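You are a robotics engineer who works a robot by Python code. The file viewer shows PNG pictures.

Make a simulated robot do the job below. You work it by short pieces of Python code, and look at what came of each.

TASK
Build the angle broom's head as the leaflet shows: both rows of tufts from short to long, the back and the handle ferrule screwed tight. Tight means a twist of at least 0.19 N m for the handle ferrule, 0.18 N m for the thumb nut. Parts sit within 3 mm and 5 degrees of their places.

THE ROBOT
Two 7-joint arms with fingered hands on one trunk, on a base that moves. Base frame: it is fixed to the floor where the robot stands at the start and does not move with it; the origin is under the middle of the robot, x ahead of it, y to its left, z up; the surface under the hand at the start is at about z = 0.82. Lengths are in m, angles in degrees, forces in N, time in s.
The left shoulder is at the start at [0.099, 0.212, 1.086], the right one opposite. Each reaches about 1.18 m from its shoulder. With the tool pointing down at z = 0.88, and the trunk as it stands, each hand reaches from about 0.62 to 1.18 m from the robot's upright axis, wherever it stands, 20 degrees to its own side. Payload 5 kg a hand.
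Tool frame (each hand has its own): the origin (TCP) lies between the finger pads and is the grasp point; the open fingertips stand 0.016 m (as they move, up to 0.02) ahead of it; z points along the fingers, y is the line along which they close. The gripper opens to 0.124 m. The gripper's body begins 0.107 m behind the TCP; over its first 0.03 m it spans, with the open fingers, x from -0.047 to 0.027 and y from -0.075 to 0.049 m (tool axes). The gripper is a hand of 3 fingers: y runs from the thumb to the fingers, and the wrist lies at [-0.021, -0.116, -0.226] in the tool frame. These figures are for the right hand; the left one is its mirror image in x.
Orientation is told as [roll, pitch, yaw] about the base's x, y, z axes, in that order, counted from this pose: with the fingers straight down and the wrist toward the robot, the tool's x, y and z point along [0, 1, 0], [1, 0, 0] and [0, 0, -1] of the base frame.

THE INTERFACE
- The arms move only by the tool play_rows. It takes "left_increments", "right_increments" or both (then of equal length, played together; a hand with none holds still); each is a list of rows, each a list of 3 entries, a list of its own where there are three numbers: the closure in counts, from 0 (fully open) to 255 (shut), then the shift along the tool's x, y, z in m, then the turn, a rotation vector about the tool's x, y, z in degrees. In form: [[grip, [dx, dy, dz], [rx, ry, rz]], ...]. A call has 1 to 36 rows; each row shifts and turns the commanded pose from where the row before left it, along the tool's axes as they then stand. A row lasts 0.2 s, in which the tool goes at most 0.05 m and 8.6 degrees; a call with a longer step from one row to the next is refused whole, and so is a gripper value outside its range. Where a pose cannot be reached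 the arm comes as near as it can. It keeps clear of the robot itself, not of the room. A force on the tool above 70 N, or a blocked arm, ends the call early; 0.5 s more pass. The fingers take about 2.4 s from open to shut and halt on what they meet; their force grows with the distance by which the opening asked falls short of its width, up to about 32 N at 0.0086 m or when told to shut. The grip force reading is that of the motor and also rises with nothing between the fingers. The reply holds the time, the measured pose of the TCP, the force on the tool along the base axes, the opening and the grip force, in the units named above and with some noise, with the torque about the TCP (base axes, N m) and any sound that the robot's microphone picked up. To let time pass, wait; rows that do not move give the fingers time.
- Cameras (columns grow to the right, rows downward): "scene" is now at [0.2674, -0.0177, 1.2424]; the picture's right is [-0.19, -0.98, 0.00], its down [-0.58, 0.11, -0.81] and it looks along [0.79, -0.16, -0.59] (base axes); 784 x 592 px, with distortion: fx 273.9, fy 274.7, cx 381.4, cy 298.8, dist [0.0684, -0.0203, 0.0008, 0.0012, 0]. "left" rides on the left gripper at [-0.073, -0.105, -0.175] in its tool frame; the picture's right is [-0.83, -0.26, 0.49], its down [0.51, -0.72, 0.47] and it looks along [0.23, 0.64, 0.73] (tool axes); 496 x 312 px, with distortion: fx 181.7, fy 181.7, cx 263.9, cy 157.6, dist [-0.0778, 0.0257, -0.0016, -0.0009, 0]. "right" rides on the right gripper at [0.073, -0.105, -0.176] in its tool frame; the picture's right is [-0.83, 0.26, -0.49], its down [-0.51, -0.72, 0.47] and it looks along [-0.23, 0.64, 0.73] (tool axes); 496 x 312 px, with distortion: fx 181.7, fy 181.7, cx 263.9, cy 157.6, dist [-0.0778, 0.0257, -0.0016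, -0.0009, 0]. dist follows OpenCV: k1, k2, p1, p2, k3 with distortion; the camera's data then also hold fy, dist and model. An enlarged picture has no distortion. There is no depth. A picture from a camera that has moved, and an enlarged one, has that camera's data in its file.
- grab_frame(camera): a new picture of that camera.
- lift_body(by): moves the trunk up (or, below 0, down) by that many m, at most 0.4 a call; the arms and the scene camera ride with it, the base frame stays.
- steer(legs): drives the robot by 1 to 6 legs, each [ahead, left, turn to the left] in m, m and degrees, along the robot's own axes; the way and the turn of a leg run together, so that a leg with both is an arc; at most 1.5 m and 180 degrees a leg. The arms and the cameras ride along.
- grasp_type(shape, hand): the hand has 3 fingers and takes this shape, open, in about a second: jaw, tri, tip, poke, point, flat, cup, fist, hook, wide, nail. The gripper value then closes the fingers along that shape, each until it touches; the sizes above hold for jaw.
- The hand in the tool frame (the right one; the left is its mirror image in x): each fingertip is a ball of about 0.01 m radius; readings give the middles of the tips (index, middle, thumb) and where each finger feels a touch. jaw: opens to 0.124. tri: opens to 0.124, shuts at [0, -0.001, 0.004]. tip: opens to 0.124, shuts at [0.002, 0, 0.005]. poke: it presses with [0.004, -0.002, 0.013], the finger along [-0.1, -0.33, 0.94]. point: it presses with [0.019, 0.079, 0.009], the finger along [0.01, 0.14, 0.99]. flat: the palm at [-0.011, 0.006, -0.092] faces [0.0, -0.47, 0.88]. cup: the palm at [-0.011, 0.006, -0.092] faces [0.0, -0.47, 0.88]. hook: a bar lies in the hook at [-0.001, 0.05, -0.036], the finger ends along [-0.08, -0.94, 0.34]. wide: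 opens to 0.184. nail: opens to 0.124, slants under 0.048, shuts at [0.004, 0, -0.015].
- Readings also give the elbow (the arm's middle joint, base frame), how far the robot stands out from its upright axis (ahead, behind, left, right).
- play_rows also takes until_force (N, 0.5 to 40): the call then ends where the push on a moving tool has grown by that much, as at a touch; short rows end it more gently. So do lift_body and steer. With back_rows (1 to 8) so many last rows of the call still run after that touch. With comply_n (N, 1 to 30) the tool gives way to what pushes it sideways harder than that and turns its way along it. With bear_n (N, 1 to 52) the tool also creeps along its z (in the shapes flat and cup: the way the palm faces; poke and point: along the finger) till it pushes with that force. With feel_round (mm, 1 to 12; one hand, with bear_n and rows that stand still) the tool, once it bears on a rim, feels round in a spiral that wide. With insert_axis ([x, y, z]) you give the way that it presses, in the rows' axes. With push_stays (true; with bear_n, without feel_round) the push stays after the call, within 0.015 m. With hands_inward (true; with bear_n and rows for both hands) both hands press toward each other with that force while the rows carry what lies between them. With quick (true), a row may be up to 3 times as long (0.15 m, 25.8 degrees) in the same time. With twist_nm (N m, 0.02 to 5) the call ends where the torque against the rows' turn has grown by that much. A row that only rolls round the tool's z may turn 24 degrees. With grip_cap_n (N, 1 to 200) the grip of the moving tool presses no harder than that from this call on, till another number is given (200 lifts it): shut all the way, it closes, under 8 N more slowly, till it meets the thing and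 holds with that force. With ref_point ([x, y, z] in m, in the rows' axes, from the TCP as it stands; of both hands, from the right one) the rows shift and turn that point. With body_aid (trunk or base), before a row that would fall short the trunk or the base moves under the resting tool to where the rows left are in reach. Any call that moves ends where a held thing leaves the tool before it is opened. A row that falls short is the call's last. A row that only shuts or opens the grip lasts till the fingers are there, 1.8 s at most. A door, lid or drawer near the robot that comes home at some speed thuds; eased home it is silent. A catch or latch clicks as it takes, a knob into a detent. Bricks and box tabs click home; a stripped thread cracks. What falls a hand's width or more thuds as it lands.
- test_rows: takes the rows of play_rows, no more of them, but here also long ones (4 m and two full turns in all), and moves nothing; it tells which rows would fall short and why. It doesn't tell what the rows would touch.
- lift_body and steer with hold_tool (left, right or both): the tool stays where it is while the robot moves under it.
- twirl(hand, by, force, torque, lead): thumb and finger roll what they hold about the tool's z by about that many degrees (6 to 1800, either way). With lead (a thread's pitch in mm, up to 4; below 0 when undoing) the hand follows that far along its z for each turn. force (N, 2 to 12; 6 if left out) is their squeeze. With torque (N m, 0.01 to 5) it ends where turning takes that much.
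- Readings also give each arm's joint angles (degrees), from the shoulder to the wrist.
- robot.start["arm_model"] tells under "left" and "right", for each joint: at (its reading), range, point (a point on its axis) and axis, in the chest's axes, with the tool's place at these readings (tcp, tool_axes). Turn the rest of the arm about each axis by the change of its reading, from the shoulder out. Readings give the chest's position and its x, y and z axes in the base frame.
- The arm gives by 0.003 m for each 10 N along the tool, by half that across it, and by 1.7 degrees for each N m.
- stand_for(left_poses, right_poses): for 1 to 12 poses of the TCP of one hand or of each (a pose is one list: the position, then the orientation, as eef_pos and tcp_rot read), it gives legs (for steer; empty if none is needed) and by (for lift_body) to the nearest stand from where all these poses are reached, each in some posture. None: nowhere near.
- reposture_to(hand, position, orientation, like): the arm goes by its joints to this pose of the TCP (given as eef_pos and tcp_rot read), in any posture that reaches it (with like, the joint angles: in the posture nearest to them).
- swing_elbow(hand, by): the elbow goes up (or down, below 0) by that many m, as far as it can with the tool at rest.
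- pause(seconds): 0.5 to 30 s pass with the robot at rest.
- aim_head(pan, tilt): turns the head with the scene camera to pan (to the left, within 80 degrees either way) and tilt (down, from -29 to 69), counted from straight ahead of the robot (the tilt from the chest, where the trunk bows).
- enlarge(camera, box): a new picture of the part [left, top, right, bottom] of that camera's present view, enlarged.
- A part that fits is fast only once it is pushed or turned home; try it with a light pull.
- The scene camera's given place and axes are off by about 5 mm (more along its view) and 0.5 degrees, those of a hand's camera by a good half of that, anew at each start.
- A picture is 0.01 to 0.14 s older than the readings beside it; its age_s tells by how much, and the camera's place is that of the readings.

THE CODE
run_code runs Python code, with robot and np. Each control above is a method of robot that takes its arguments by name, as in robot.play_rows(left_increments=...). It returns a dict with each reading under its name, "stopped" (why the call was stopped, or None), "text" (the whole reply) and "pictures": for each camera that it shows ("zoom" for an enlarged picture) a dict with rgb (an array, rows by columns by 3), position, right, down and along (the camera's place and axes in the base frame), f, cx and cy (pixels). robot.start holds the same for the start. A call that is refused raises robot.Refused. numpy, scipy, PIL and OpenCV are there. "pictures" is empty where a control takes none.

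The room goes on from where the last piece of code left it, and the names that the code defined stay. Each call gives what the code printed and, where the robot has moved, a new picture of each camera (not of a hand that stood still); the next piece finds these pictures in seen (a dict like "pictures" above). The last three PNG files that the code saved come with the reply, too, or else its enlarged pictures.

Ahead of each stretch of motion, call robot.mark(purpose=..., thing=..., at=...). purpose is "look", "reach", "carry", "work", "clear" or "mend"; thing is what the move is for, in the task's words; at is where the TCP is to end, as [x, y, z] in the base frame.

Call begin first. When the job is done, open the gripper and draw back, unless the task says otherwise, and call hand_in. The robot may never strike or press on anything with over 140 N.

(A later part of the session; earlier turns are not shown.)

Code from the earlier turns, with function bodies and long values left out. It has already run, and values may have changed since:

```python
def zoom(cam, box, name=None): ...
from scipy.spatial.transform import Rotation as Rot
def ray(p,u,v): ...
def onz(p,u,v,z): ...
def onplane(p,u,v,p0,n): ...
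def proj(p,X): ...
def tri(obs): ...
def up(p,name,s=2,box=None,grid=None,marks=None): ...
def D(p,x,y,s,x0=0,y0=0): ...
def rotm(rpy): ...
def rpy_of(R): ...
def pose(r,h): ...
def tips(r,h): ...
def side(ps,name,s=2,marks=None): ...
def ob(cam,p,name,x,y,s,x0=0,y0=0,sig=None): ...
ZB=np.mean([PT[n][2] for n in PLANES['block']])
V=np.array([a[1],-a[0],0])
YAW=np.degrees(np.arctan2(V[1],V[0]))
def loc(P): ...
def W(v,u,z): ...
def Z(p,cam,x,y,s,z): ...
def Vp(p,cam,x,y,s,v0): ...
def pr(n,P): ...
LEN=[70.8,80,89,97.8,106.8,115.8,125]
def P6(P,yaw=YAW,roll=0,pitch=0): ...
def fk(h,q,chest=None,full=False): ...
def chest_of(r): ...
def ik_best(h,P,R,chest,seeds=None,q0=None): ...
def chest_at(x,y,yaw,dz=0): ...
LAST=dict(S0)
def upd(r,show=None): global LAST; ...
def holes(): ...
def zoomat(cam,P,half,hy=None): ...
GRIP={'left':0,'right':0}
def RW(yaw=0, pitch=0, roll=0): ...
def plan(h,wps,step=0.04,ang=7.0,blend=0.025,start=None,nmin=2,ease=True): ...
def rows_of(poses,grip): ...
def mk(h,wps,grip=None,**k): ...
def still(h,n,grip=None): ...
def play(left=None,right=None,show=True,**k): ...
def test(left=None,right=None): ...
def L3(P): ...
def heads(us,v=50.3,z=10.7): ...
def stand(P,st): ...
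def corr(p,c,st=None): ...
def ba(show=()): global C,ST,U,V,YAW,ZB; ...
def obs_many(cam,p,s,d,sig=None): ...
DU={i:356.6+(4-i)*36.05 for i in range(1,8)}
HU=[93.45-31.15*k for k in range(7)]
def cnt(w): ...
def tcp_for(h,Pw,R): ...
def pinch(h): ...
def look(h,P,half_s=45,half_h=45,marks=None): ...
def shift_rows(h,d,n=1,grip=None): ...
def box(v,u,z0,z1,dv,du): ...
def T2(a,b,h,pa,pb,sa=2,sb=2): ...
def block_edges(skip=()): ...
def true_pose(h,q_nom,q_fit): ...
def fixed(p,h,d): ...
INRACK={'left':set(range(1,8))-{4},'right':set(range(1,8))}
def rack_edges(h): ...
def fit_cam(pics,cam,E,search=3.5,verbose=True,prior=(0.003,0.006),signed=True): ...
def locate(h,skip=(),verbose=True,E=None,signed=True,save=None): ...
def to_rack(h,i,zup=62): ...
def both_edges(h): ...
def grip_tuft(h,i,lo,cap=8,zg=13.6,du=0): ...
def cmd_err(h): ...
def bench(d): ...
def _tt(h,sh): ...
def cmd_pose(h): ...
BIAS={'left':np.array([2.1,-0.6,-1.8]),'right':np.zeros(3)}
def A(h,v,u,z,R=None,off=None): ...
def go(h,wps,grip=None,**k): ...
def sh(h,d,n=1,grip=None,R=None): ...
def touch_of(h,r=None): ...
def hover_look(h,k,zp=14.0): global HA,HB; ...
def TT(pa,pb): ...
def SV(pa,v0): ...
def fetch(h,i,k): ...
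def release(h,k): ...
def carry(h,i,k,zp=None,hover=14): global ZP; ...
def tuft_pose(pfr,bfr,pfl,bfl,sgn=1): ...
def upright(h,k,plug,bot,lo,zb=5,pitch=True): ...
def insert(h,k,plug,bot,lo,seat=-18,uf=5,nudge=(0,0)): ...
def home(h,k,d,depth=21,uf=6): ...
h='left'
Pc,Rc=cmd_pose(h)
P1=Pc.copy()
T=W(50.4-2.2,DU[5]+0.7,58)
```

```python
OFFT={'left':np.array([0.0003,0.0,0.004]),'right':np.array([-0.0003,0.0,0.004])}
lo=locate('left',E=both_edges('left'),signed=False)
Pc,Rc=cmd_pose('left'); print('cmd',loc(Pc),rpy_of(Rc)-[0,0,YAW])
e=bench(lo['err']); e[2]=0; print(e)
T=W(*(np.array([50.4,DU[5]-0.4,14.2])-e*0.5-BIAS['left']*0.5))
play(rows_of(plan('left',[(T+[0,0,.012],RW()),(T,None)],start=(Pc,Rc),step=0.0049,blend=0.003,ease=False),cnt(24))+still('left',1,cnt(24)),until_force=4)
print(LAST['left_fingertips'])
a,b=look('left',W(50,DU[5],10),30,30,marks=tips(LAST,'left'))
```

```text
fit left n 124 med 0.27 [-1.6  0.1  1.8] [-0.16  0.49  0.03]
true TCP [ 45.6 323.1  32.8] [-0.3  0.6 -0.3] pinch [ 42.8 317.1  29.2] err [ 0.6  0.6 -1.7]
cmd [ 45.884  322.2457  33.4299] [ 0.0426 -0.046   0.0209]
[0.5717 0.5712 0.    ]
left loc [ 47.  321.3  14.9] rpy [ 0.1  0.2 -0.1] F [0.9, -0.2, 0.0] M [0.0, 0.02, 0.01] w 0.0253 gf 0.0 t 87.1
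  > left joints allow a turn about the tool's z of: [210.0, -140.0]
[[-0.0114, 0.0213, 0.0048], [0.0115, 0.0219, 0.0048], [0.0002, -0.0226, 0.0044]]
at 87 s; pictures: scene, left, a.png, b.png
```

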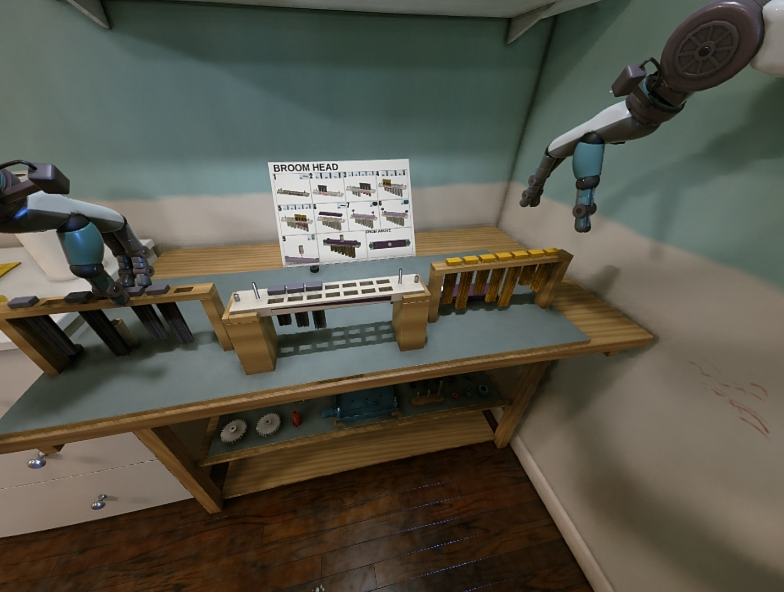

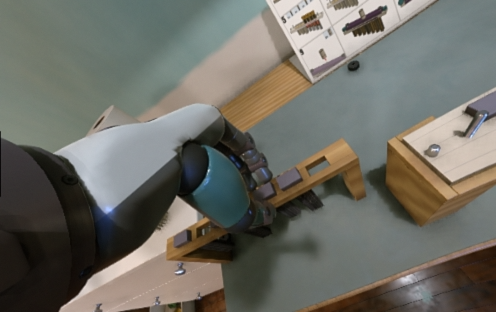

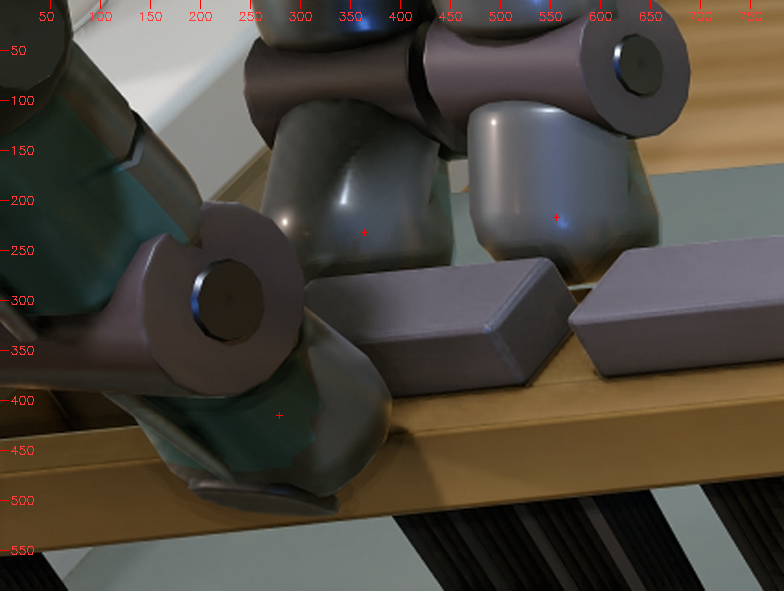

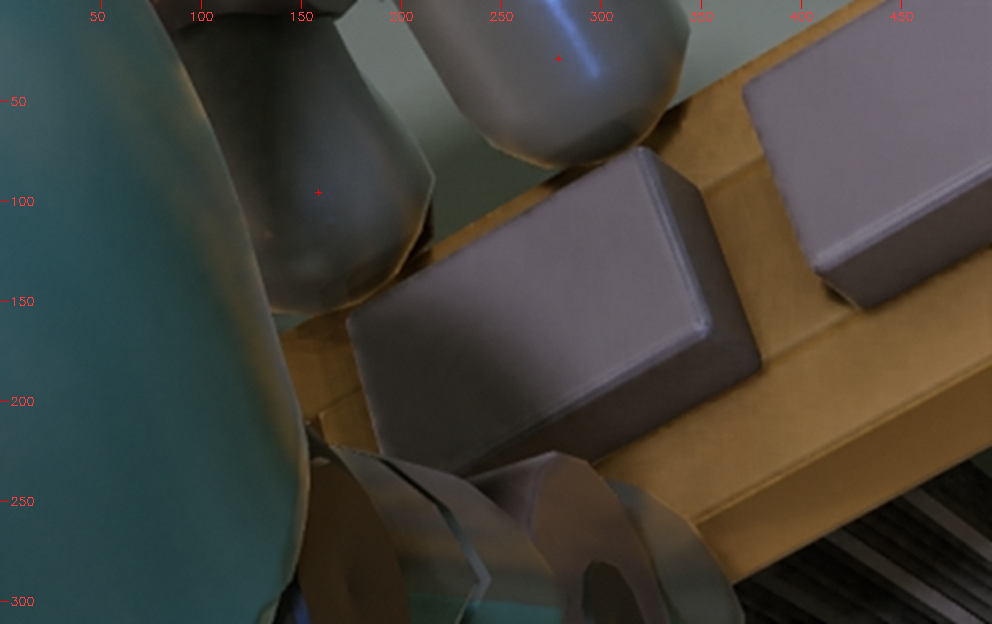

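```python
play(sh('left',(0.8,0,0),1)+still('left',1,255),grip_cap_n=9)
print(LAST['left_fingertips'])
a,b=look('left',W(50,DU[5],10),30,30,marks=tips(LAST,'left'))
```

```text
left loc [ 49.7 321.2  15.8] rpy [ 0.1  0.2 -0.1] F [1.0, 0.2, 1.9] M [0.02, -0.07, -0.04] w 0.017 gf 9.2 t 88.6
  > left_touch: [[-0.0122, 0.0099, 0.0045], [0.0068, 0.0151, 0.0137], [0.0003, -0.0068, 0.0042]]
  > left joints allow a turn about the tool's z of: [210.0, -140.0]
[[-0.0131, 0.017, 0.0046], [0.0118, 0.0205, 0.006], [0.001, -0.015, 0.0039]]
at 89 s; pictures: scene, left, a.png, b.png
```

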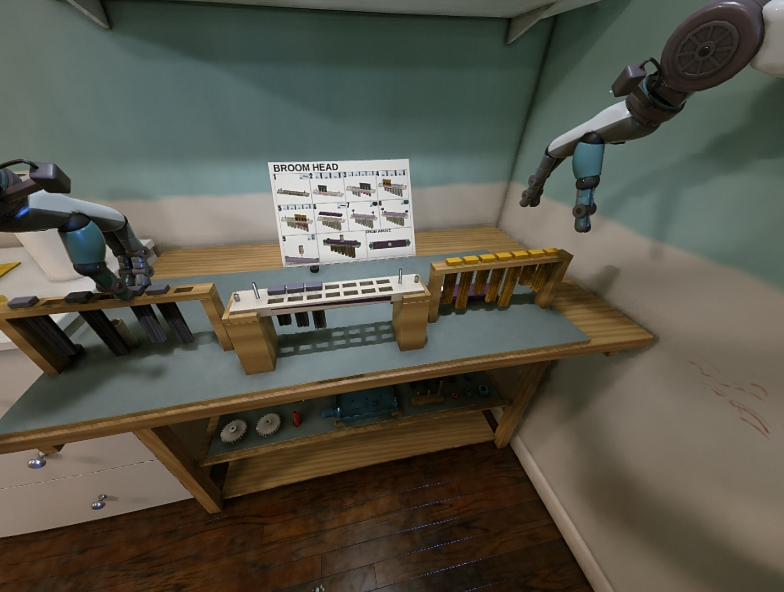

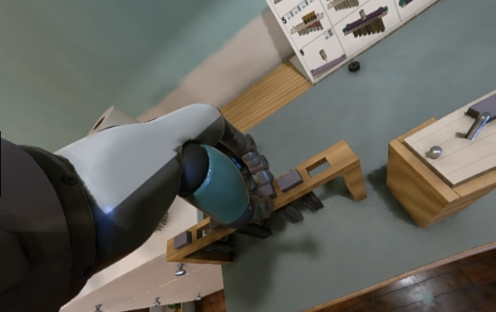

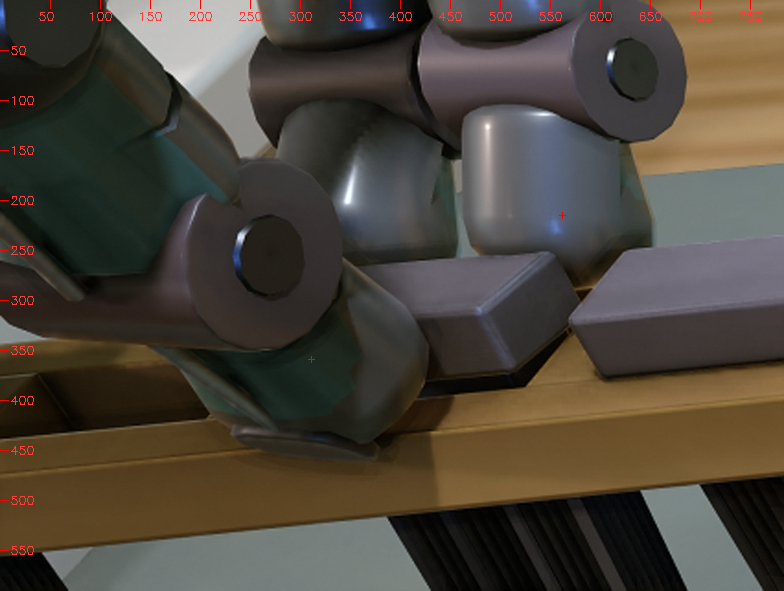

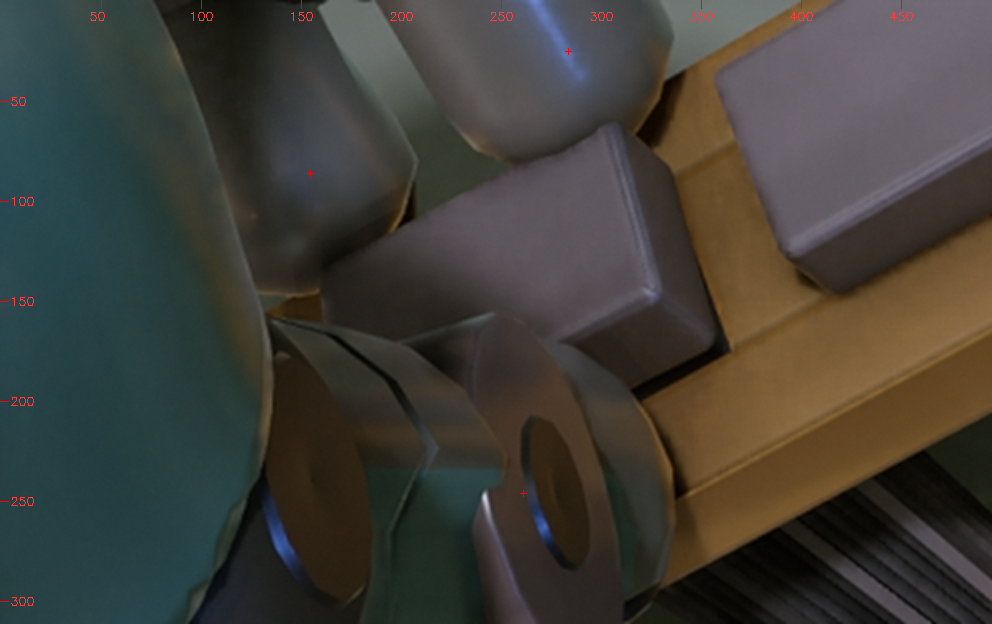

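```python
robot.mark(purpose='carry',thing='dark tuft 4',at=L3(A('left',12.55,HU[3],10)))
play(sh('left',(0,0,3),2)+still('left',1)+sh('left',(0,0,27),3))
print(LAST['left_fingertips'])
a,b=look('left',W(50,DU[5],10),50,35,marks=tips(LAST,'left'))
```

```text
left loc [ 51.3 321.7  45.1] rpy [ 0.1  0.2 -0.2] F [0.4, 0.8, -0.7] M [0.0, 0.0, 0.0] w 0.0155 gf 9.0 t 90.2
  > left_touch: [[-0.0124, 0.0087, 0.004], [0.0115, 0.0101, 0.0046], [-0.0003, -0.0072, 0.0042]]
  > left joints allow a turn about the tool's z of: [200.0, -140.0]
[[-0.0131, 0.017, 0.0046], [0.0129, 0.0176, 0.0041], [0.0, -0.017, 0.0032]]
at 90 s; pictures: scene, left, a.png, b.png
```

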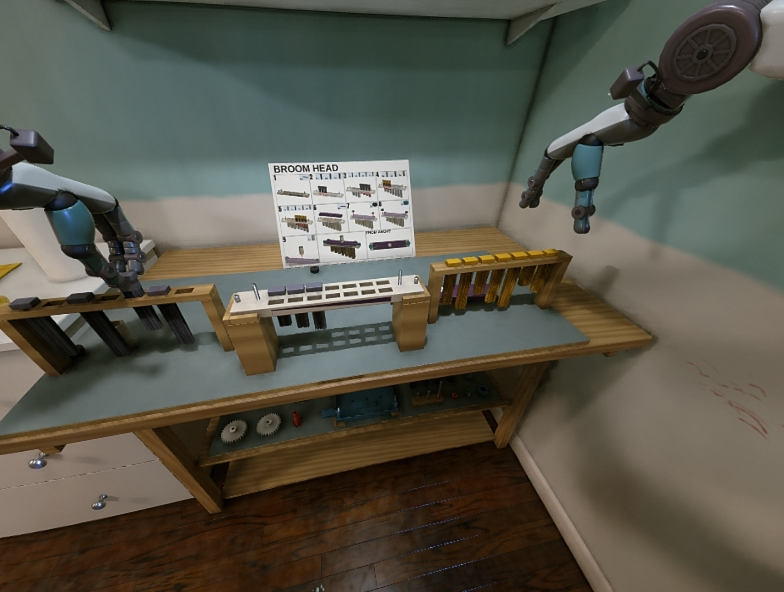

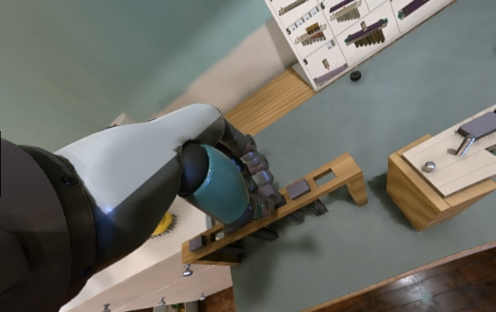

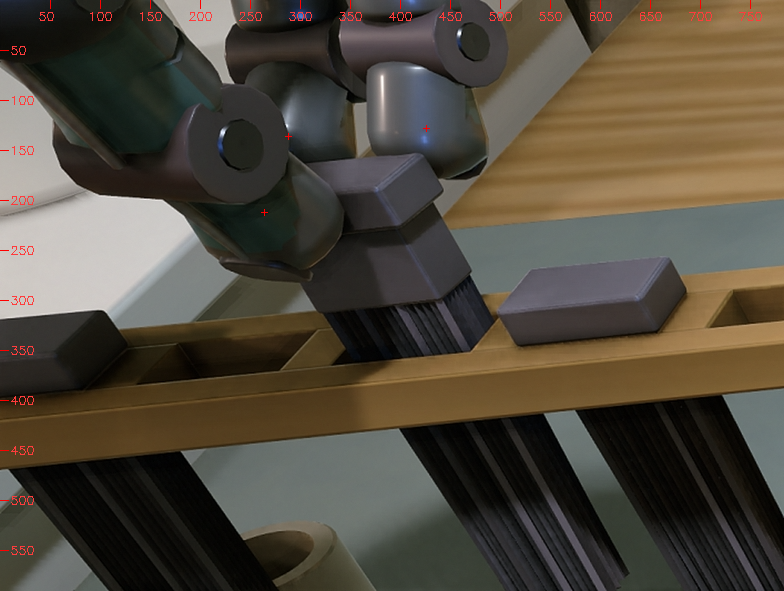

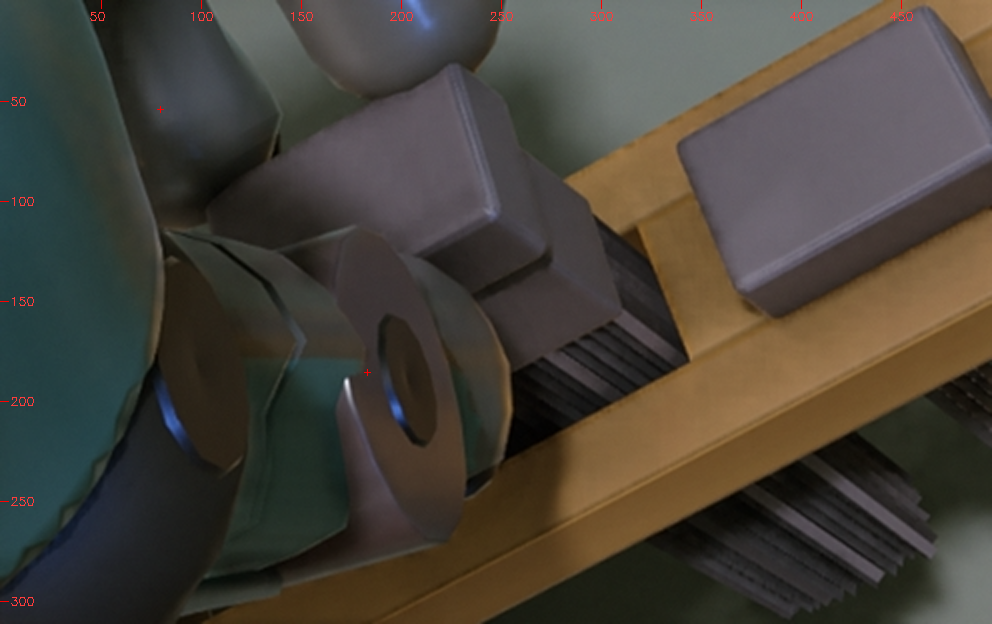

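```python
def carry(h,i,k,hover=15,Rend=None):
    vh=12.55 if h=='left' else -12.55
    Pc,Rc=cmd_pose(h); off=np.array([0,0.001,0.0042]); zt=10.5+LEN[k]; Rend=RW() if Rend is None else Rend
    Fv=np.array(LAST[h+'_wrist_force'])@V; dv=np.clip(Fv*0.6,-3,3) if abs(Fv)>1.5 else 0
    low=loc(Pc)[2]<25
    P0=Pc+V*dv*1e-3+[0,0,.003]
    P1=P0.copy(); P1[2]=A(h,0,0,zt+56,off=off)[2]
    P2=A(h,vh,HU[k],zt+56,Rend,off=off); P3=A(h,vh,HU[k],zt+hover,Rend,off=off)
    robot.mark(purpose='carry',thing=('dark' if h=='left' else 'yellow')+' tuft %d'%(k+1),at=L3(A(h,vh,HU[k],10.5,off=off)))
    INRACK[h].discard(i)
    Pm=P0.copy(); Pm[2]=A(h,0,0,zt+34,off=off)[2]
    up1=([(Pc,Rc)] if low else [])+plan(h,[(Pm,Rc)],start=(P0,Rc) if low else (Pc,Rc),step=0.026)
    rest=plan(h,[(P1,Rc),(P2,Rend),(P3,None)],start=up1[-1],step=0.03,blend=[0.02,0.018])
    play(rows_of(up1+rest[1:],GRIP[h])+still(h,1))
carry('left',5,3)
lo=hover_look('left',3,10.9)
```

```text
left loc [  8.1  -1.6 127. ] rpy [-0.2 -0.1 -0.1] F [-0.2, 0.5, 0.6] M [-0.03, 0.0, 0.01] w 0.0155 gf 9.4 t 94.9
  > left_touch: [[-0.0119, 0.0085, 0.0037], [0.0127, 0.0093, 0.006], [0.001, -0.0076, 0.0046]]
  > left joints allow a turn about the tool's z of: [220.0, -110.0]
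fit left n 289 med 0.25 [ 0.3 -5.8  3. ] [-0.85  0.38  0.07]
true TCP [ 11.1  -3.7 125.7] [-0.2  0.8  0.1] pinch [ 11.  -10.3 121.9] err [ 2.9 -2.2 -1.3]
cmd-meas [ 1.   2.4 -0. ] bottom z 13.2
at 95 s; pictures: scene, left, a.png, b.png
```

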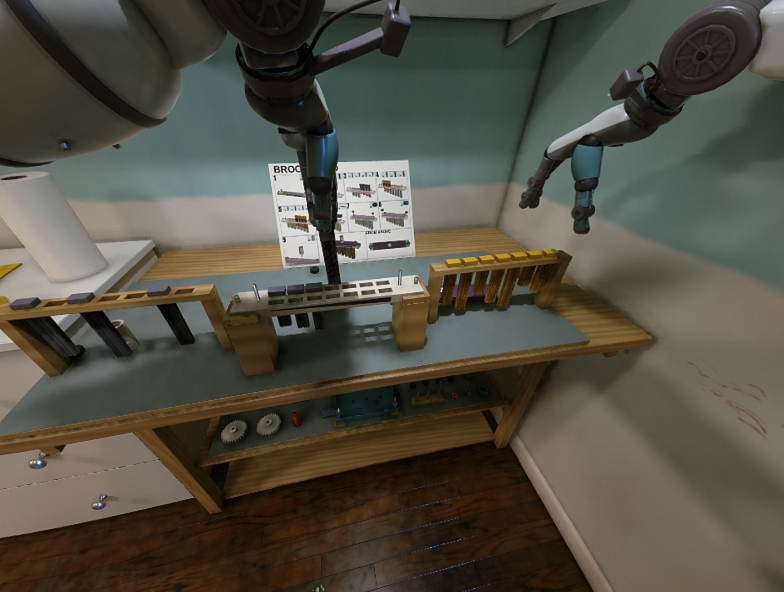

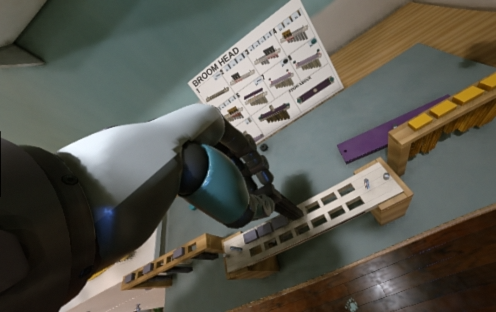

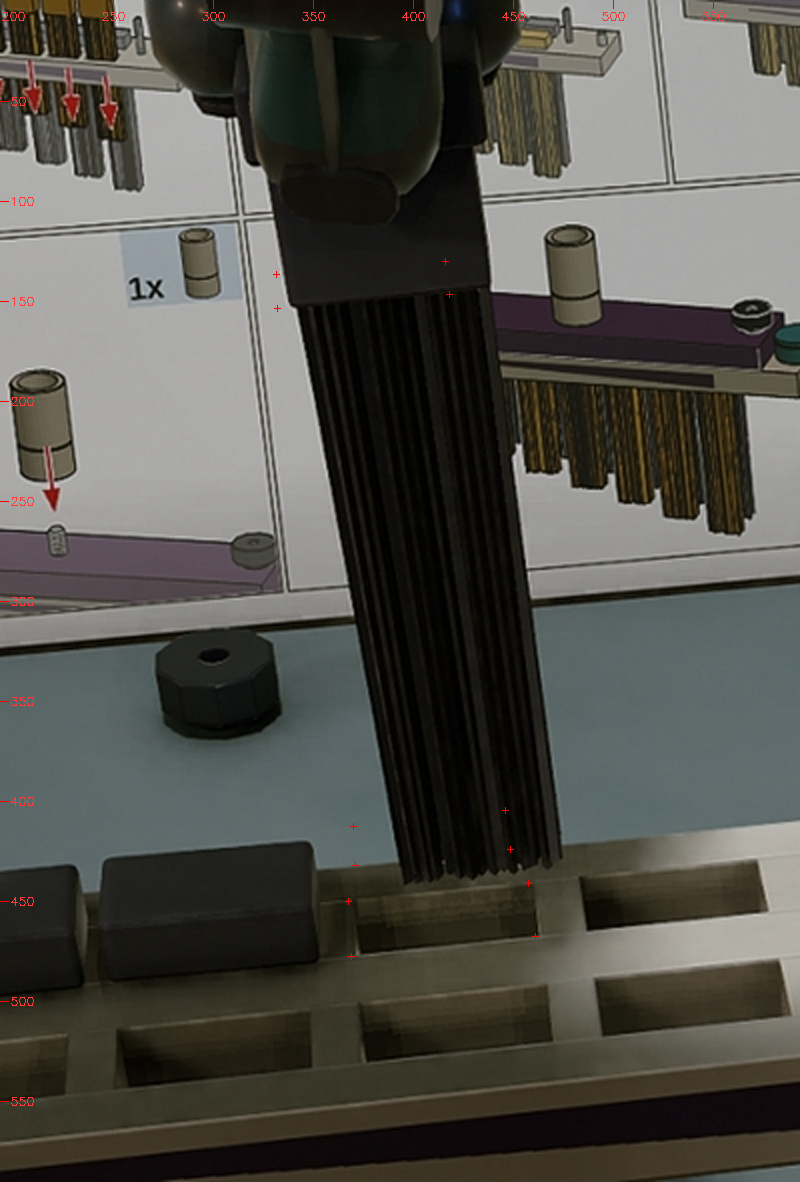

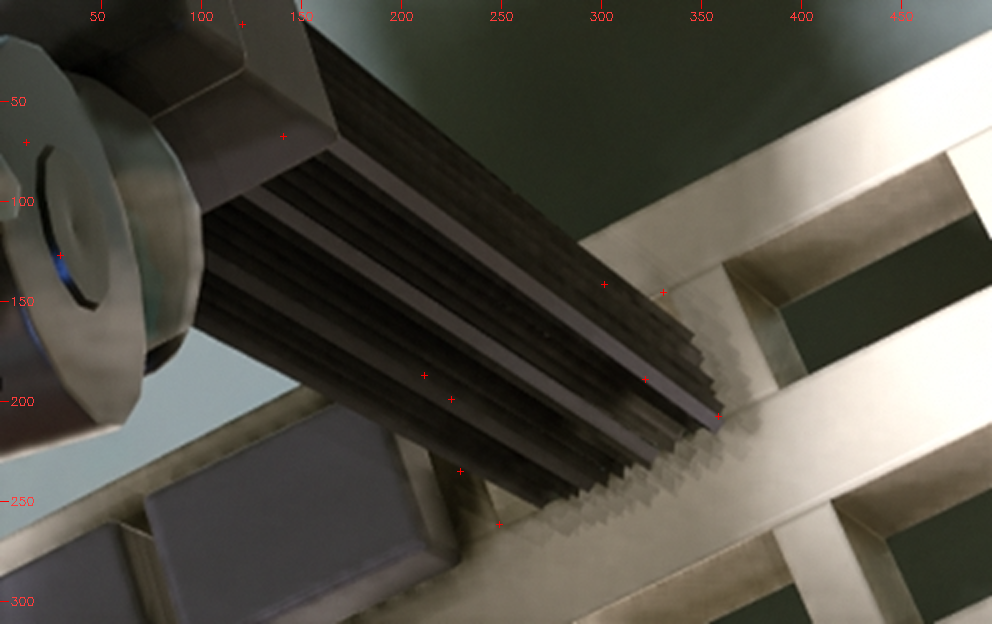

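```python
plug,bot=tuft_pose(((491,287),(339,139)),((562,862),(722,428)),(291,306),(404,884))
print(TT((404,884),(545,508)))
```

```text
plug [10.1  -3.3  94.85] bot [ 4.   -6.1  15.35] err 0.4 1.0 roll -2.0 pitch -4.4 w 23.6 20.2
(array([ 0.7,  3.8, 13.7]), 0.6)
at 95 s; pictures: none, as the robot has not moved
```

```python
def insert(h,k,plug,bot,lo,seat=-18,uf=5,nudge=(0,0)):
    vh=12.55 if h=='left' else -12.55
    Pc,Rc=cmd_pose(h); Pm,Rm=pose(LAST,h); e=lo['err']
    B=W(*bot)-e; G=W(*plug)-e; ax=(B-G); Ln=np.linalg.norm(ax); ax/=Ln
    c=np.cross(ax,[0,0,-1.]); rv=c/np.linalg.norm(c)*np.arcsin(np.linalg.norm(c))
    dR=Rot.from_rotvec(rv).as_matrix(); L=Ln*1e3
    def at(zb,dv=0,du=0): return W(vh+dv,HU[k]+du,zb)-e+dR@(Pm-B),dR@Rm
    robot.mark(purpose='carry',thing=('dark' if h=='left' else 'yellow')+' tuft %d'%(k+1),at=L3(at(-L+seat)[0]))
    a=plan(h,[at(bot[2]-3),at(3)],start=(Pc,Rc),step=0.0049,ang=2.5,blend=0.002,ease=False)
    b=plan(h,[at(-8),at(-L+12,*nudge),at(-L+seat-2.5,*nudge)],start=a[-1],step=0.0049,blend=0,ease=False)
    rows=rows_of(a+b[1:],GRIP[h]); assert len(rows)<=36,len(rows)
    play(rows,until_force=uf)
    print('TCP reading z',round(loc(pose(LAST,h)[0])[2],1),'cmd-meas',np.round(bench(cmd_err(h)),1))
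bot[0]=4.5
insert('left',3,plug,bot,lo)
a,b=look('left',W(12.6,HU[3],10),30,30)
```

```text
left loc [ 9.4  2.2 34.8] rpy [ 1.9 -4.  -0. ] F [0.0, 0.0, 1.5] M [-0.01, 0.0, 0.02] w 0.014 gf 8.8 t 100.0
STOPPED: stopped in row 23 (left hand): the force on the tool changed by as much as was asked; the commanded pose now lies on the row's line, as far along as the tool got
  > left_touch: [[-0.0124, 0.0089, 0.0035], [0.0116, 0.0102, 0.0042], [0.0, -0.0065, 0.0032]]
  > left joints allow a turn about the tool's z of: [240.0, -110.0]
  > stopped in row 23 (left hand): the force on the tool changed by as much as was asked; the commanded pose now lies on the row's line, as far along as the tool got
TCP reading z 34.8 cmd-meas [-0.4 -1.1 -1.8]
at 100 s; pictures: scene, left, a.png, b.png
```

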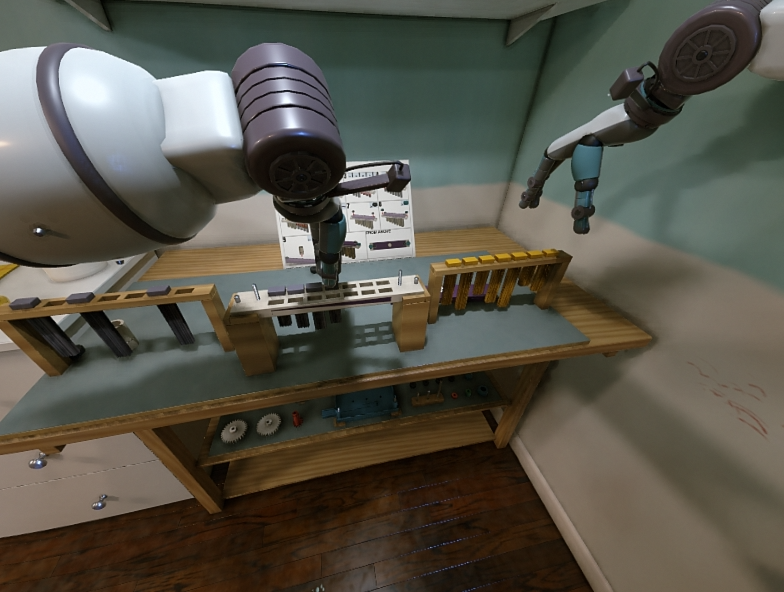

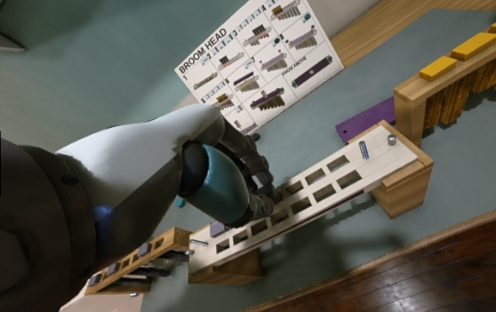

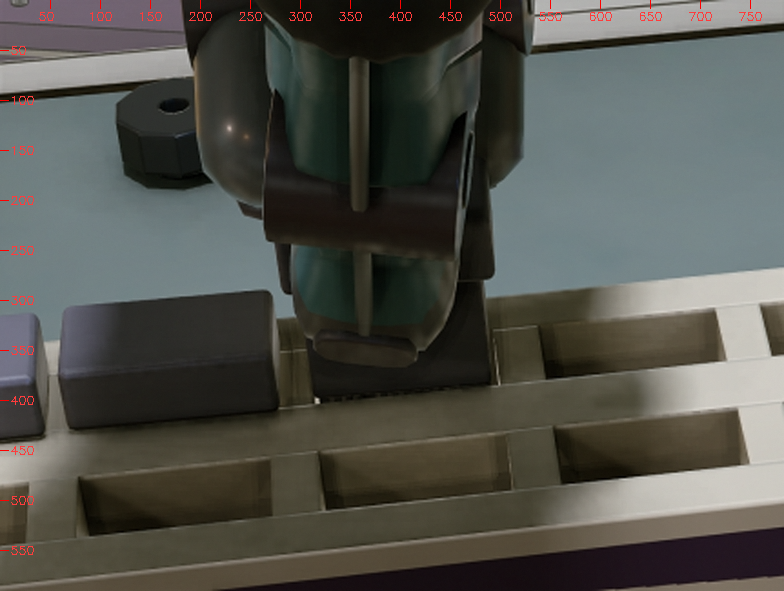

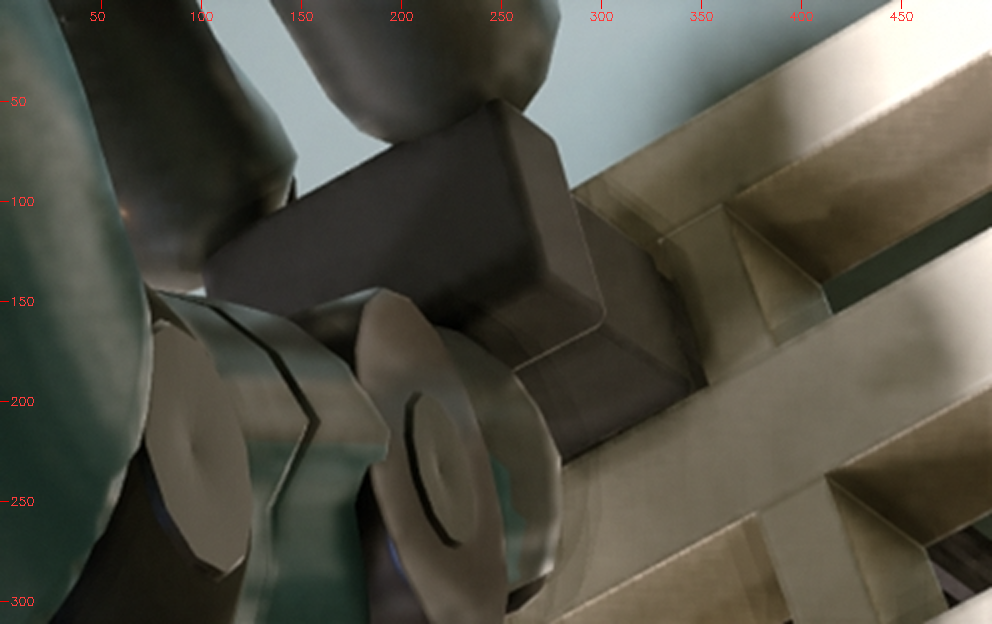

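```python
home('left',3,(0.0,-0.8),depth=21)
a,b=look('left',W(12.6,HU[3],10),30,30)
```

```text
left loc [ 9.1  1.  33.3] rpy [ 1.9 -4.1 -0.3] F [-0.3, -0.1, -1.0] M [0.0, 0.0, 0.0] w 0.014 gf 9.1 t 101.3
STOPPED: stopped in row 4 (left hand): the force on the tool changed by as much as was asked; the commanded pose now lies on the row's line, as far along as the tool got
  > left_touch: [[-0.0118, 0.0094, 0.0041], [0.0131, 0.0103, 0.0039], [0.0011, -0.008, 0.004]]
  > left joints allow a turn about the tool's z of: [240.0, -110.0]
  > stopped in row 4 (left hand): the force on the tool changed by as much as was asked; the commanded pose now lies on the row's line, as far along as the tool got
pinch reading [10.3 -3.9 29.1]
at 101 s; pictures: scene, a.png, b.png
```

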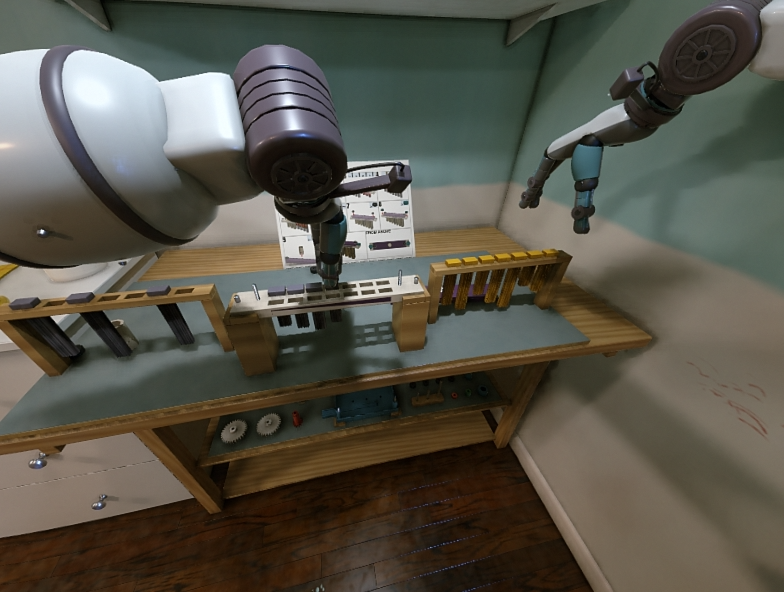

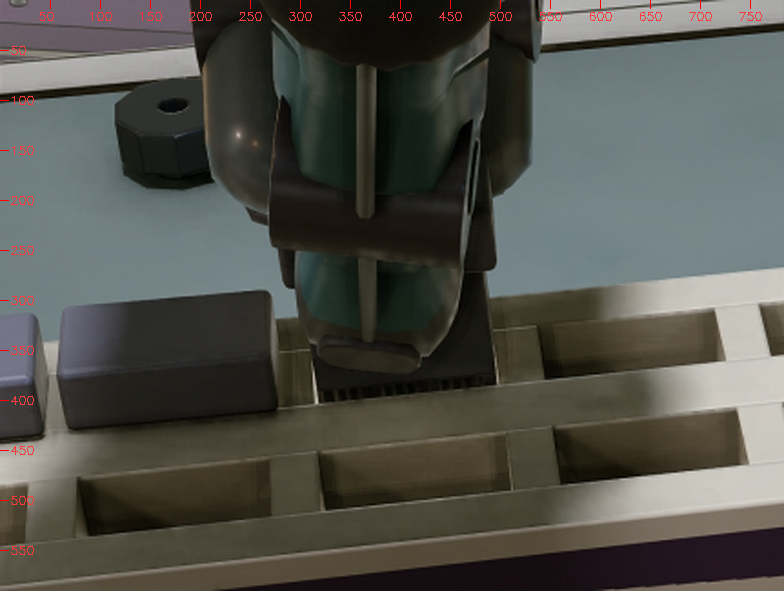

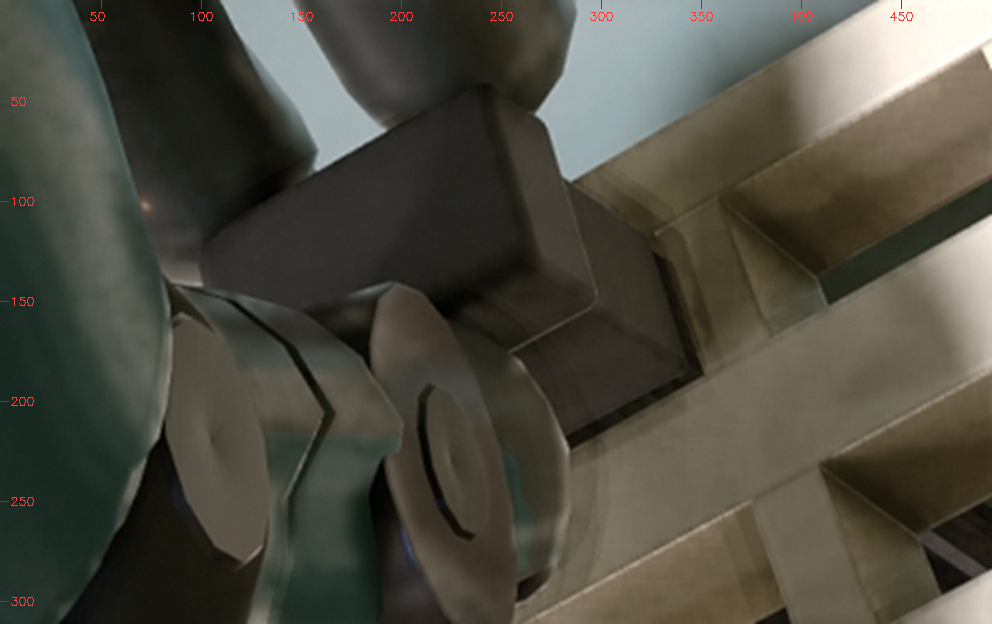

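```python
def rim_look(h,k):
    global HA,HB
    row='F' if h=='left' else 'N'; vh=12.55 if h=='left' else -12.55; s=1 if h=='left' else -1
    lo=locate(h,E=block_edges([(row,k)])+rack_edges(h),signed=False,verbose=False)
    a=zoomat('scene',W(vh,HU[k],4),16); b=zoomat(h,W(vh,HU[k]-s*6,2),14)
    HA=corr(a,'scene'); HB=fixed(b,h,lo['d']); HA['x0']=0; M=box(vh,HU[k],0,0,6.7,12.35)
    up(HA,'a.png',1,grid=50,marks=proj(HA,M)); up(HB,'b.png',2,grid=50,marks=proj(HB,M)); return lo
def T1(pa,pb):
    X,e=tri([D(HA,*pa,1),D(HB,*pb,2)]); return np.round(loc(X),1),round(e[0]*2e3,1)
lo=rim_look('left',3); print(bench(cmd_err('left')))
```

```text
[-0.7503 -0.5738 -1.3486]
at 101 s; pictures: scene, a.png, b.png
```

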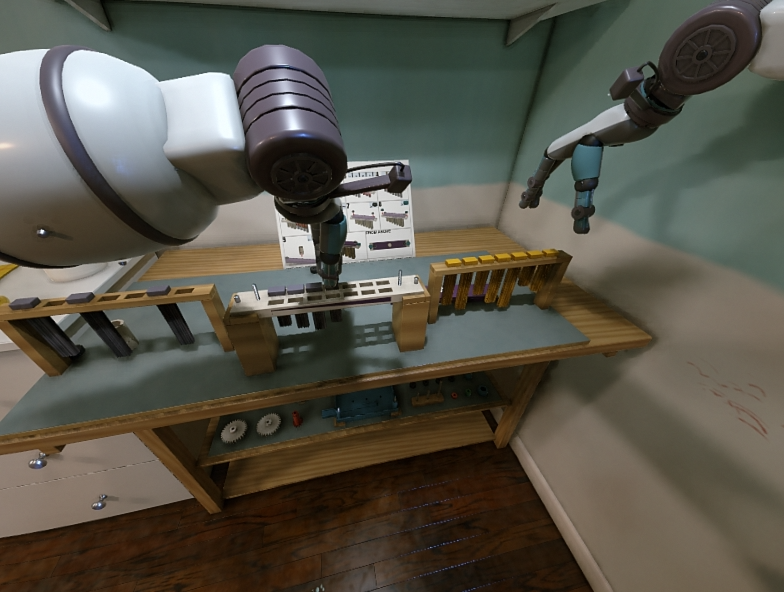

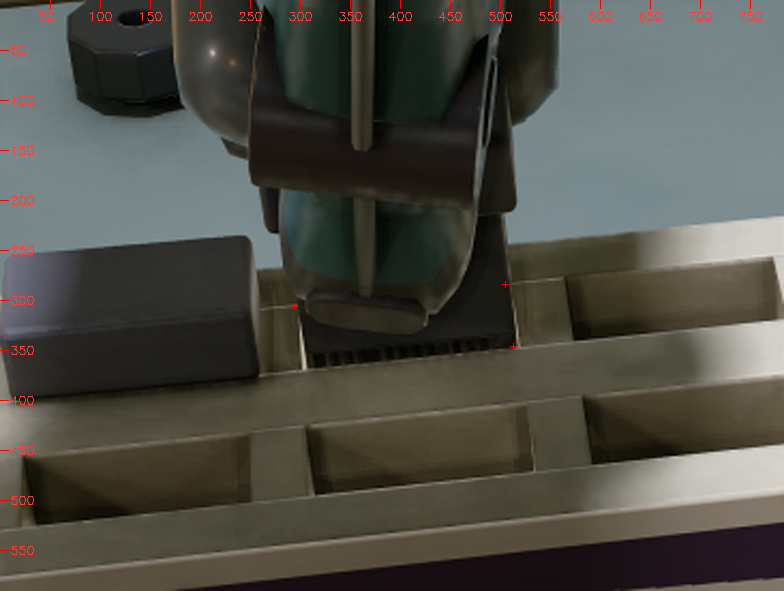

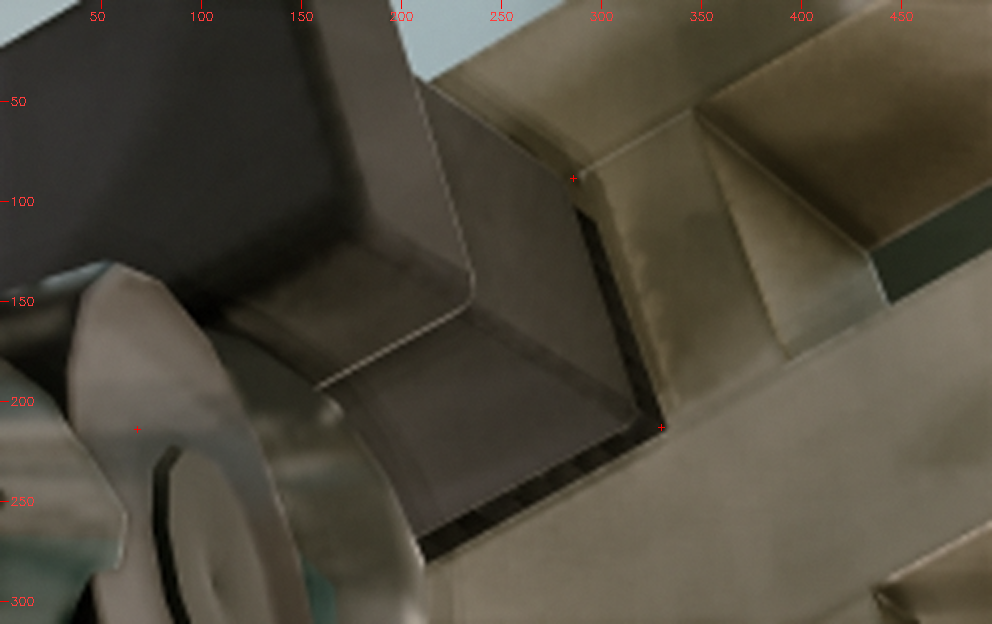

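```python
print(T1((515,333),(641,417)),T1((520,347),(667,431)))
```

```text
(array([  5.3, -12.6,   2.3]), 0.4) (array([  5.1, -12.9,   0.4]), 0.4)
at 101 s; pictures: none, as the robot has not moved
```

```python
def feel(h,k,d=(0,0),mm=2,n=5):
    Pc,Rc=cmd_pose(h)
    robot.mark(purpose='work',thing=('dark' if h=='left' else 'yellow')+' tuft %d'%(k+1),at=L3(Pc-[0,0,.018]))
    if np.any(d): play(sh(h,(d[0],d[1],0),1,R=Rc),show=False)
    play(still(h,3),bear_n=n,feel_round=mm,insert_axis=[float(x) for x in Rc.T@np.array([0,0,-1.])],grip_cap_n=12)
feel('left',3,(0.8,0.5))
a,b=look('left',W(12.6,HU[3],10),30,30)
```

```text
> left_touch: [[-0.0121, 0.009, 0.0038], [0.0136, 0.0096, 0.0045], [0.001, -0.0078, 0.0037]]
  > left joints allow a turn about the tool's z of: [240.0, -110.0]
left loc [11.   0.9 17. ] rpy [ 1.8 -4.  -0.1] F [-0.1, 0.4, 4.0] M [0.02, 0.08, 0.05] w 0.0146 gf 12.6 t 119.9
  > left_mean force: [-0.03, 0.52, 2.67]
  > left_touch: [[-0.0136, 0.0102, 0.007], [0.012, 0.0097, 0.0038], [-0.0004, -0.0117, 0.0072]]
  > right_mean force: [-0.01, 0.01, 0.02]
  > left joints allow a turn about the tool's z of: [240.0, -110.0]
  > the left tool went since the first touch: [0.001, -0.0005, 0.0]
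at 120 s; pictures: scene, left, a.png, b.png
```

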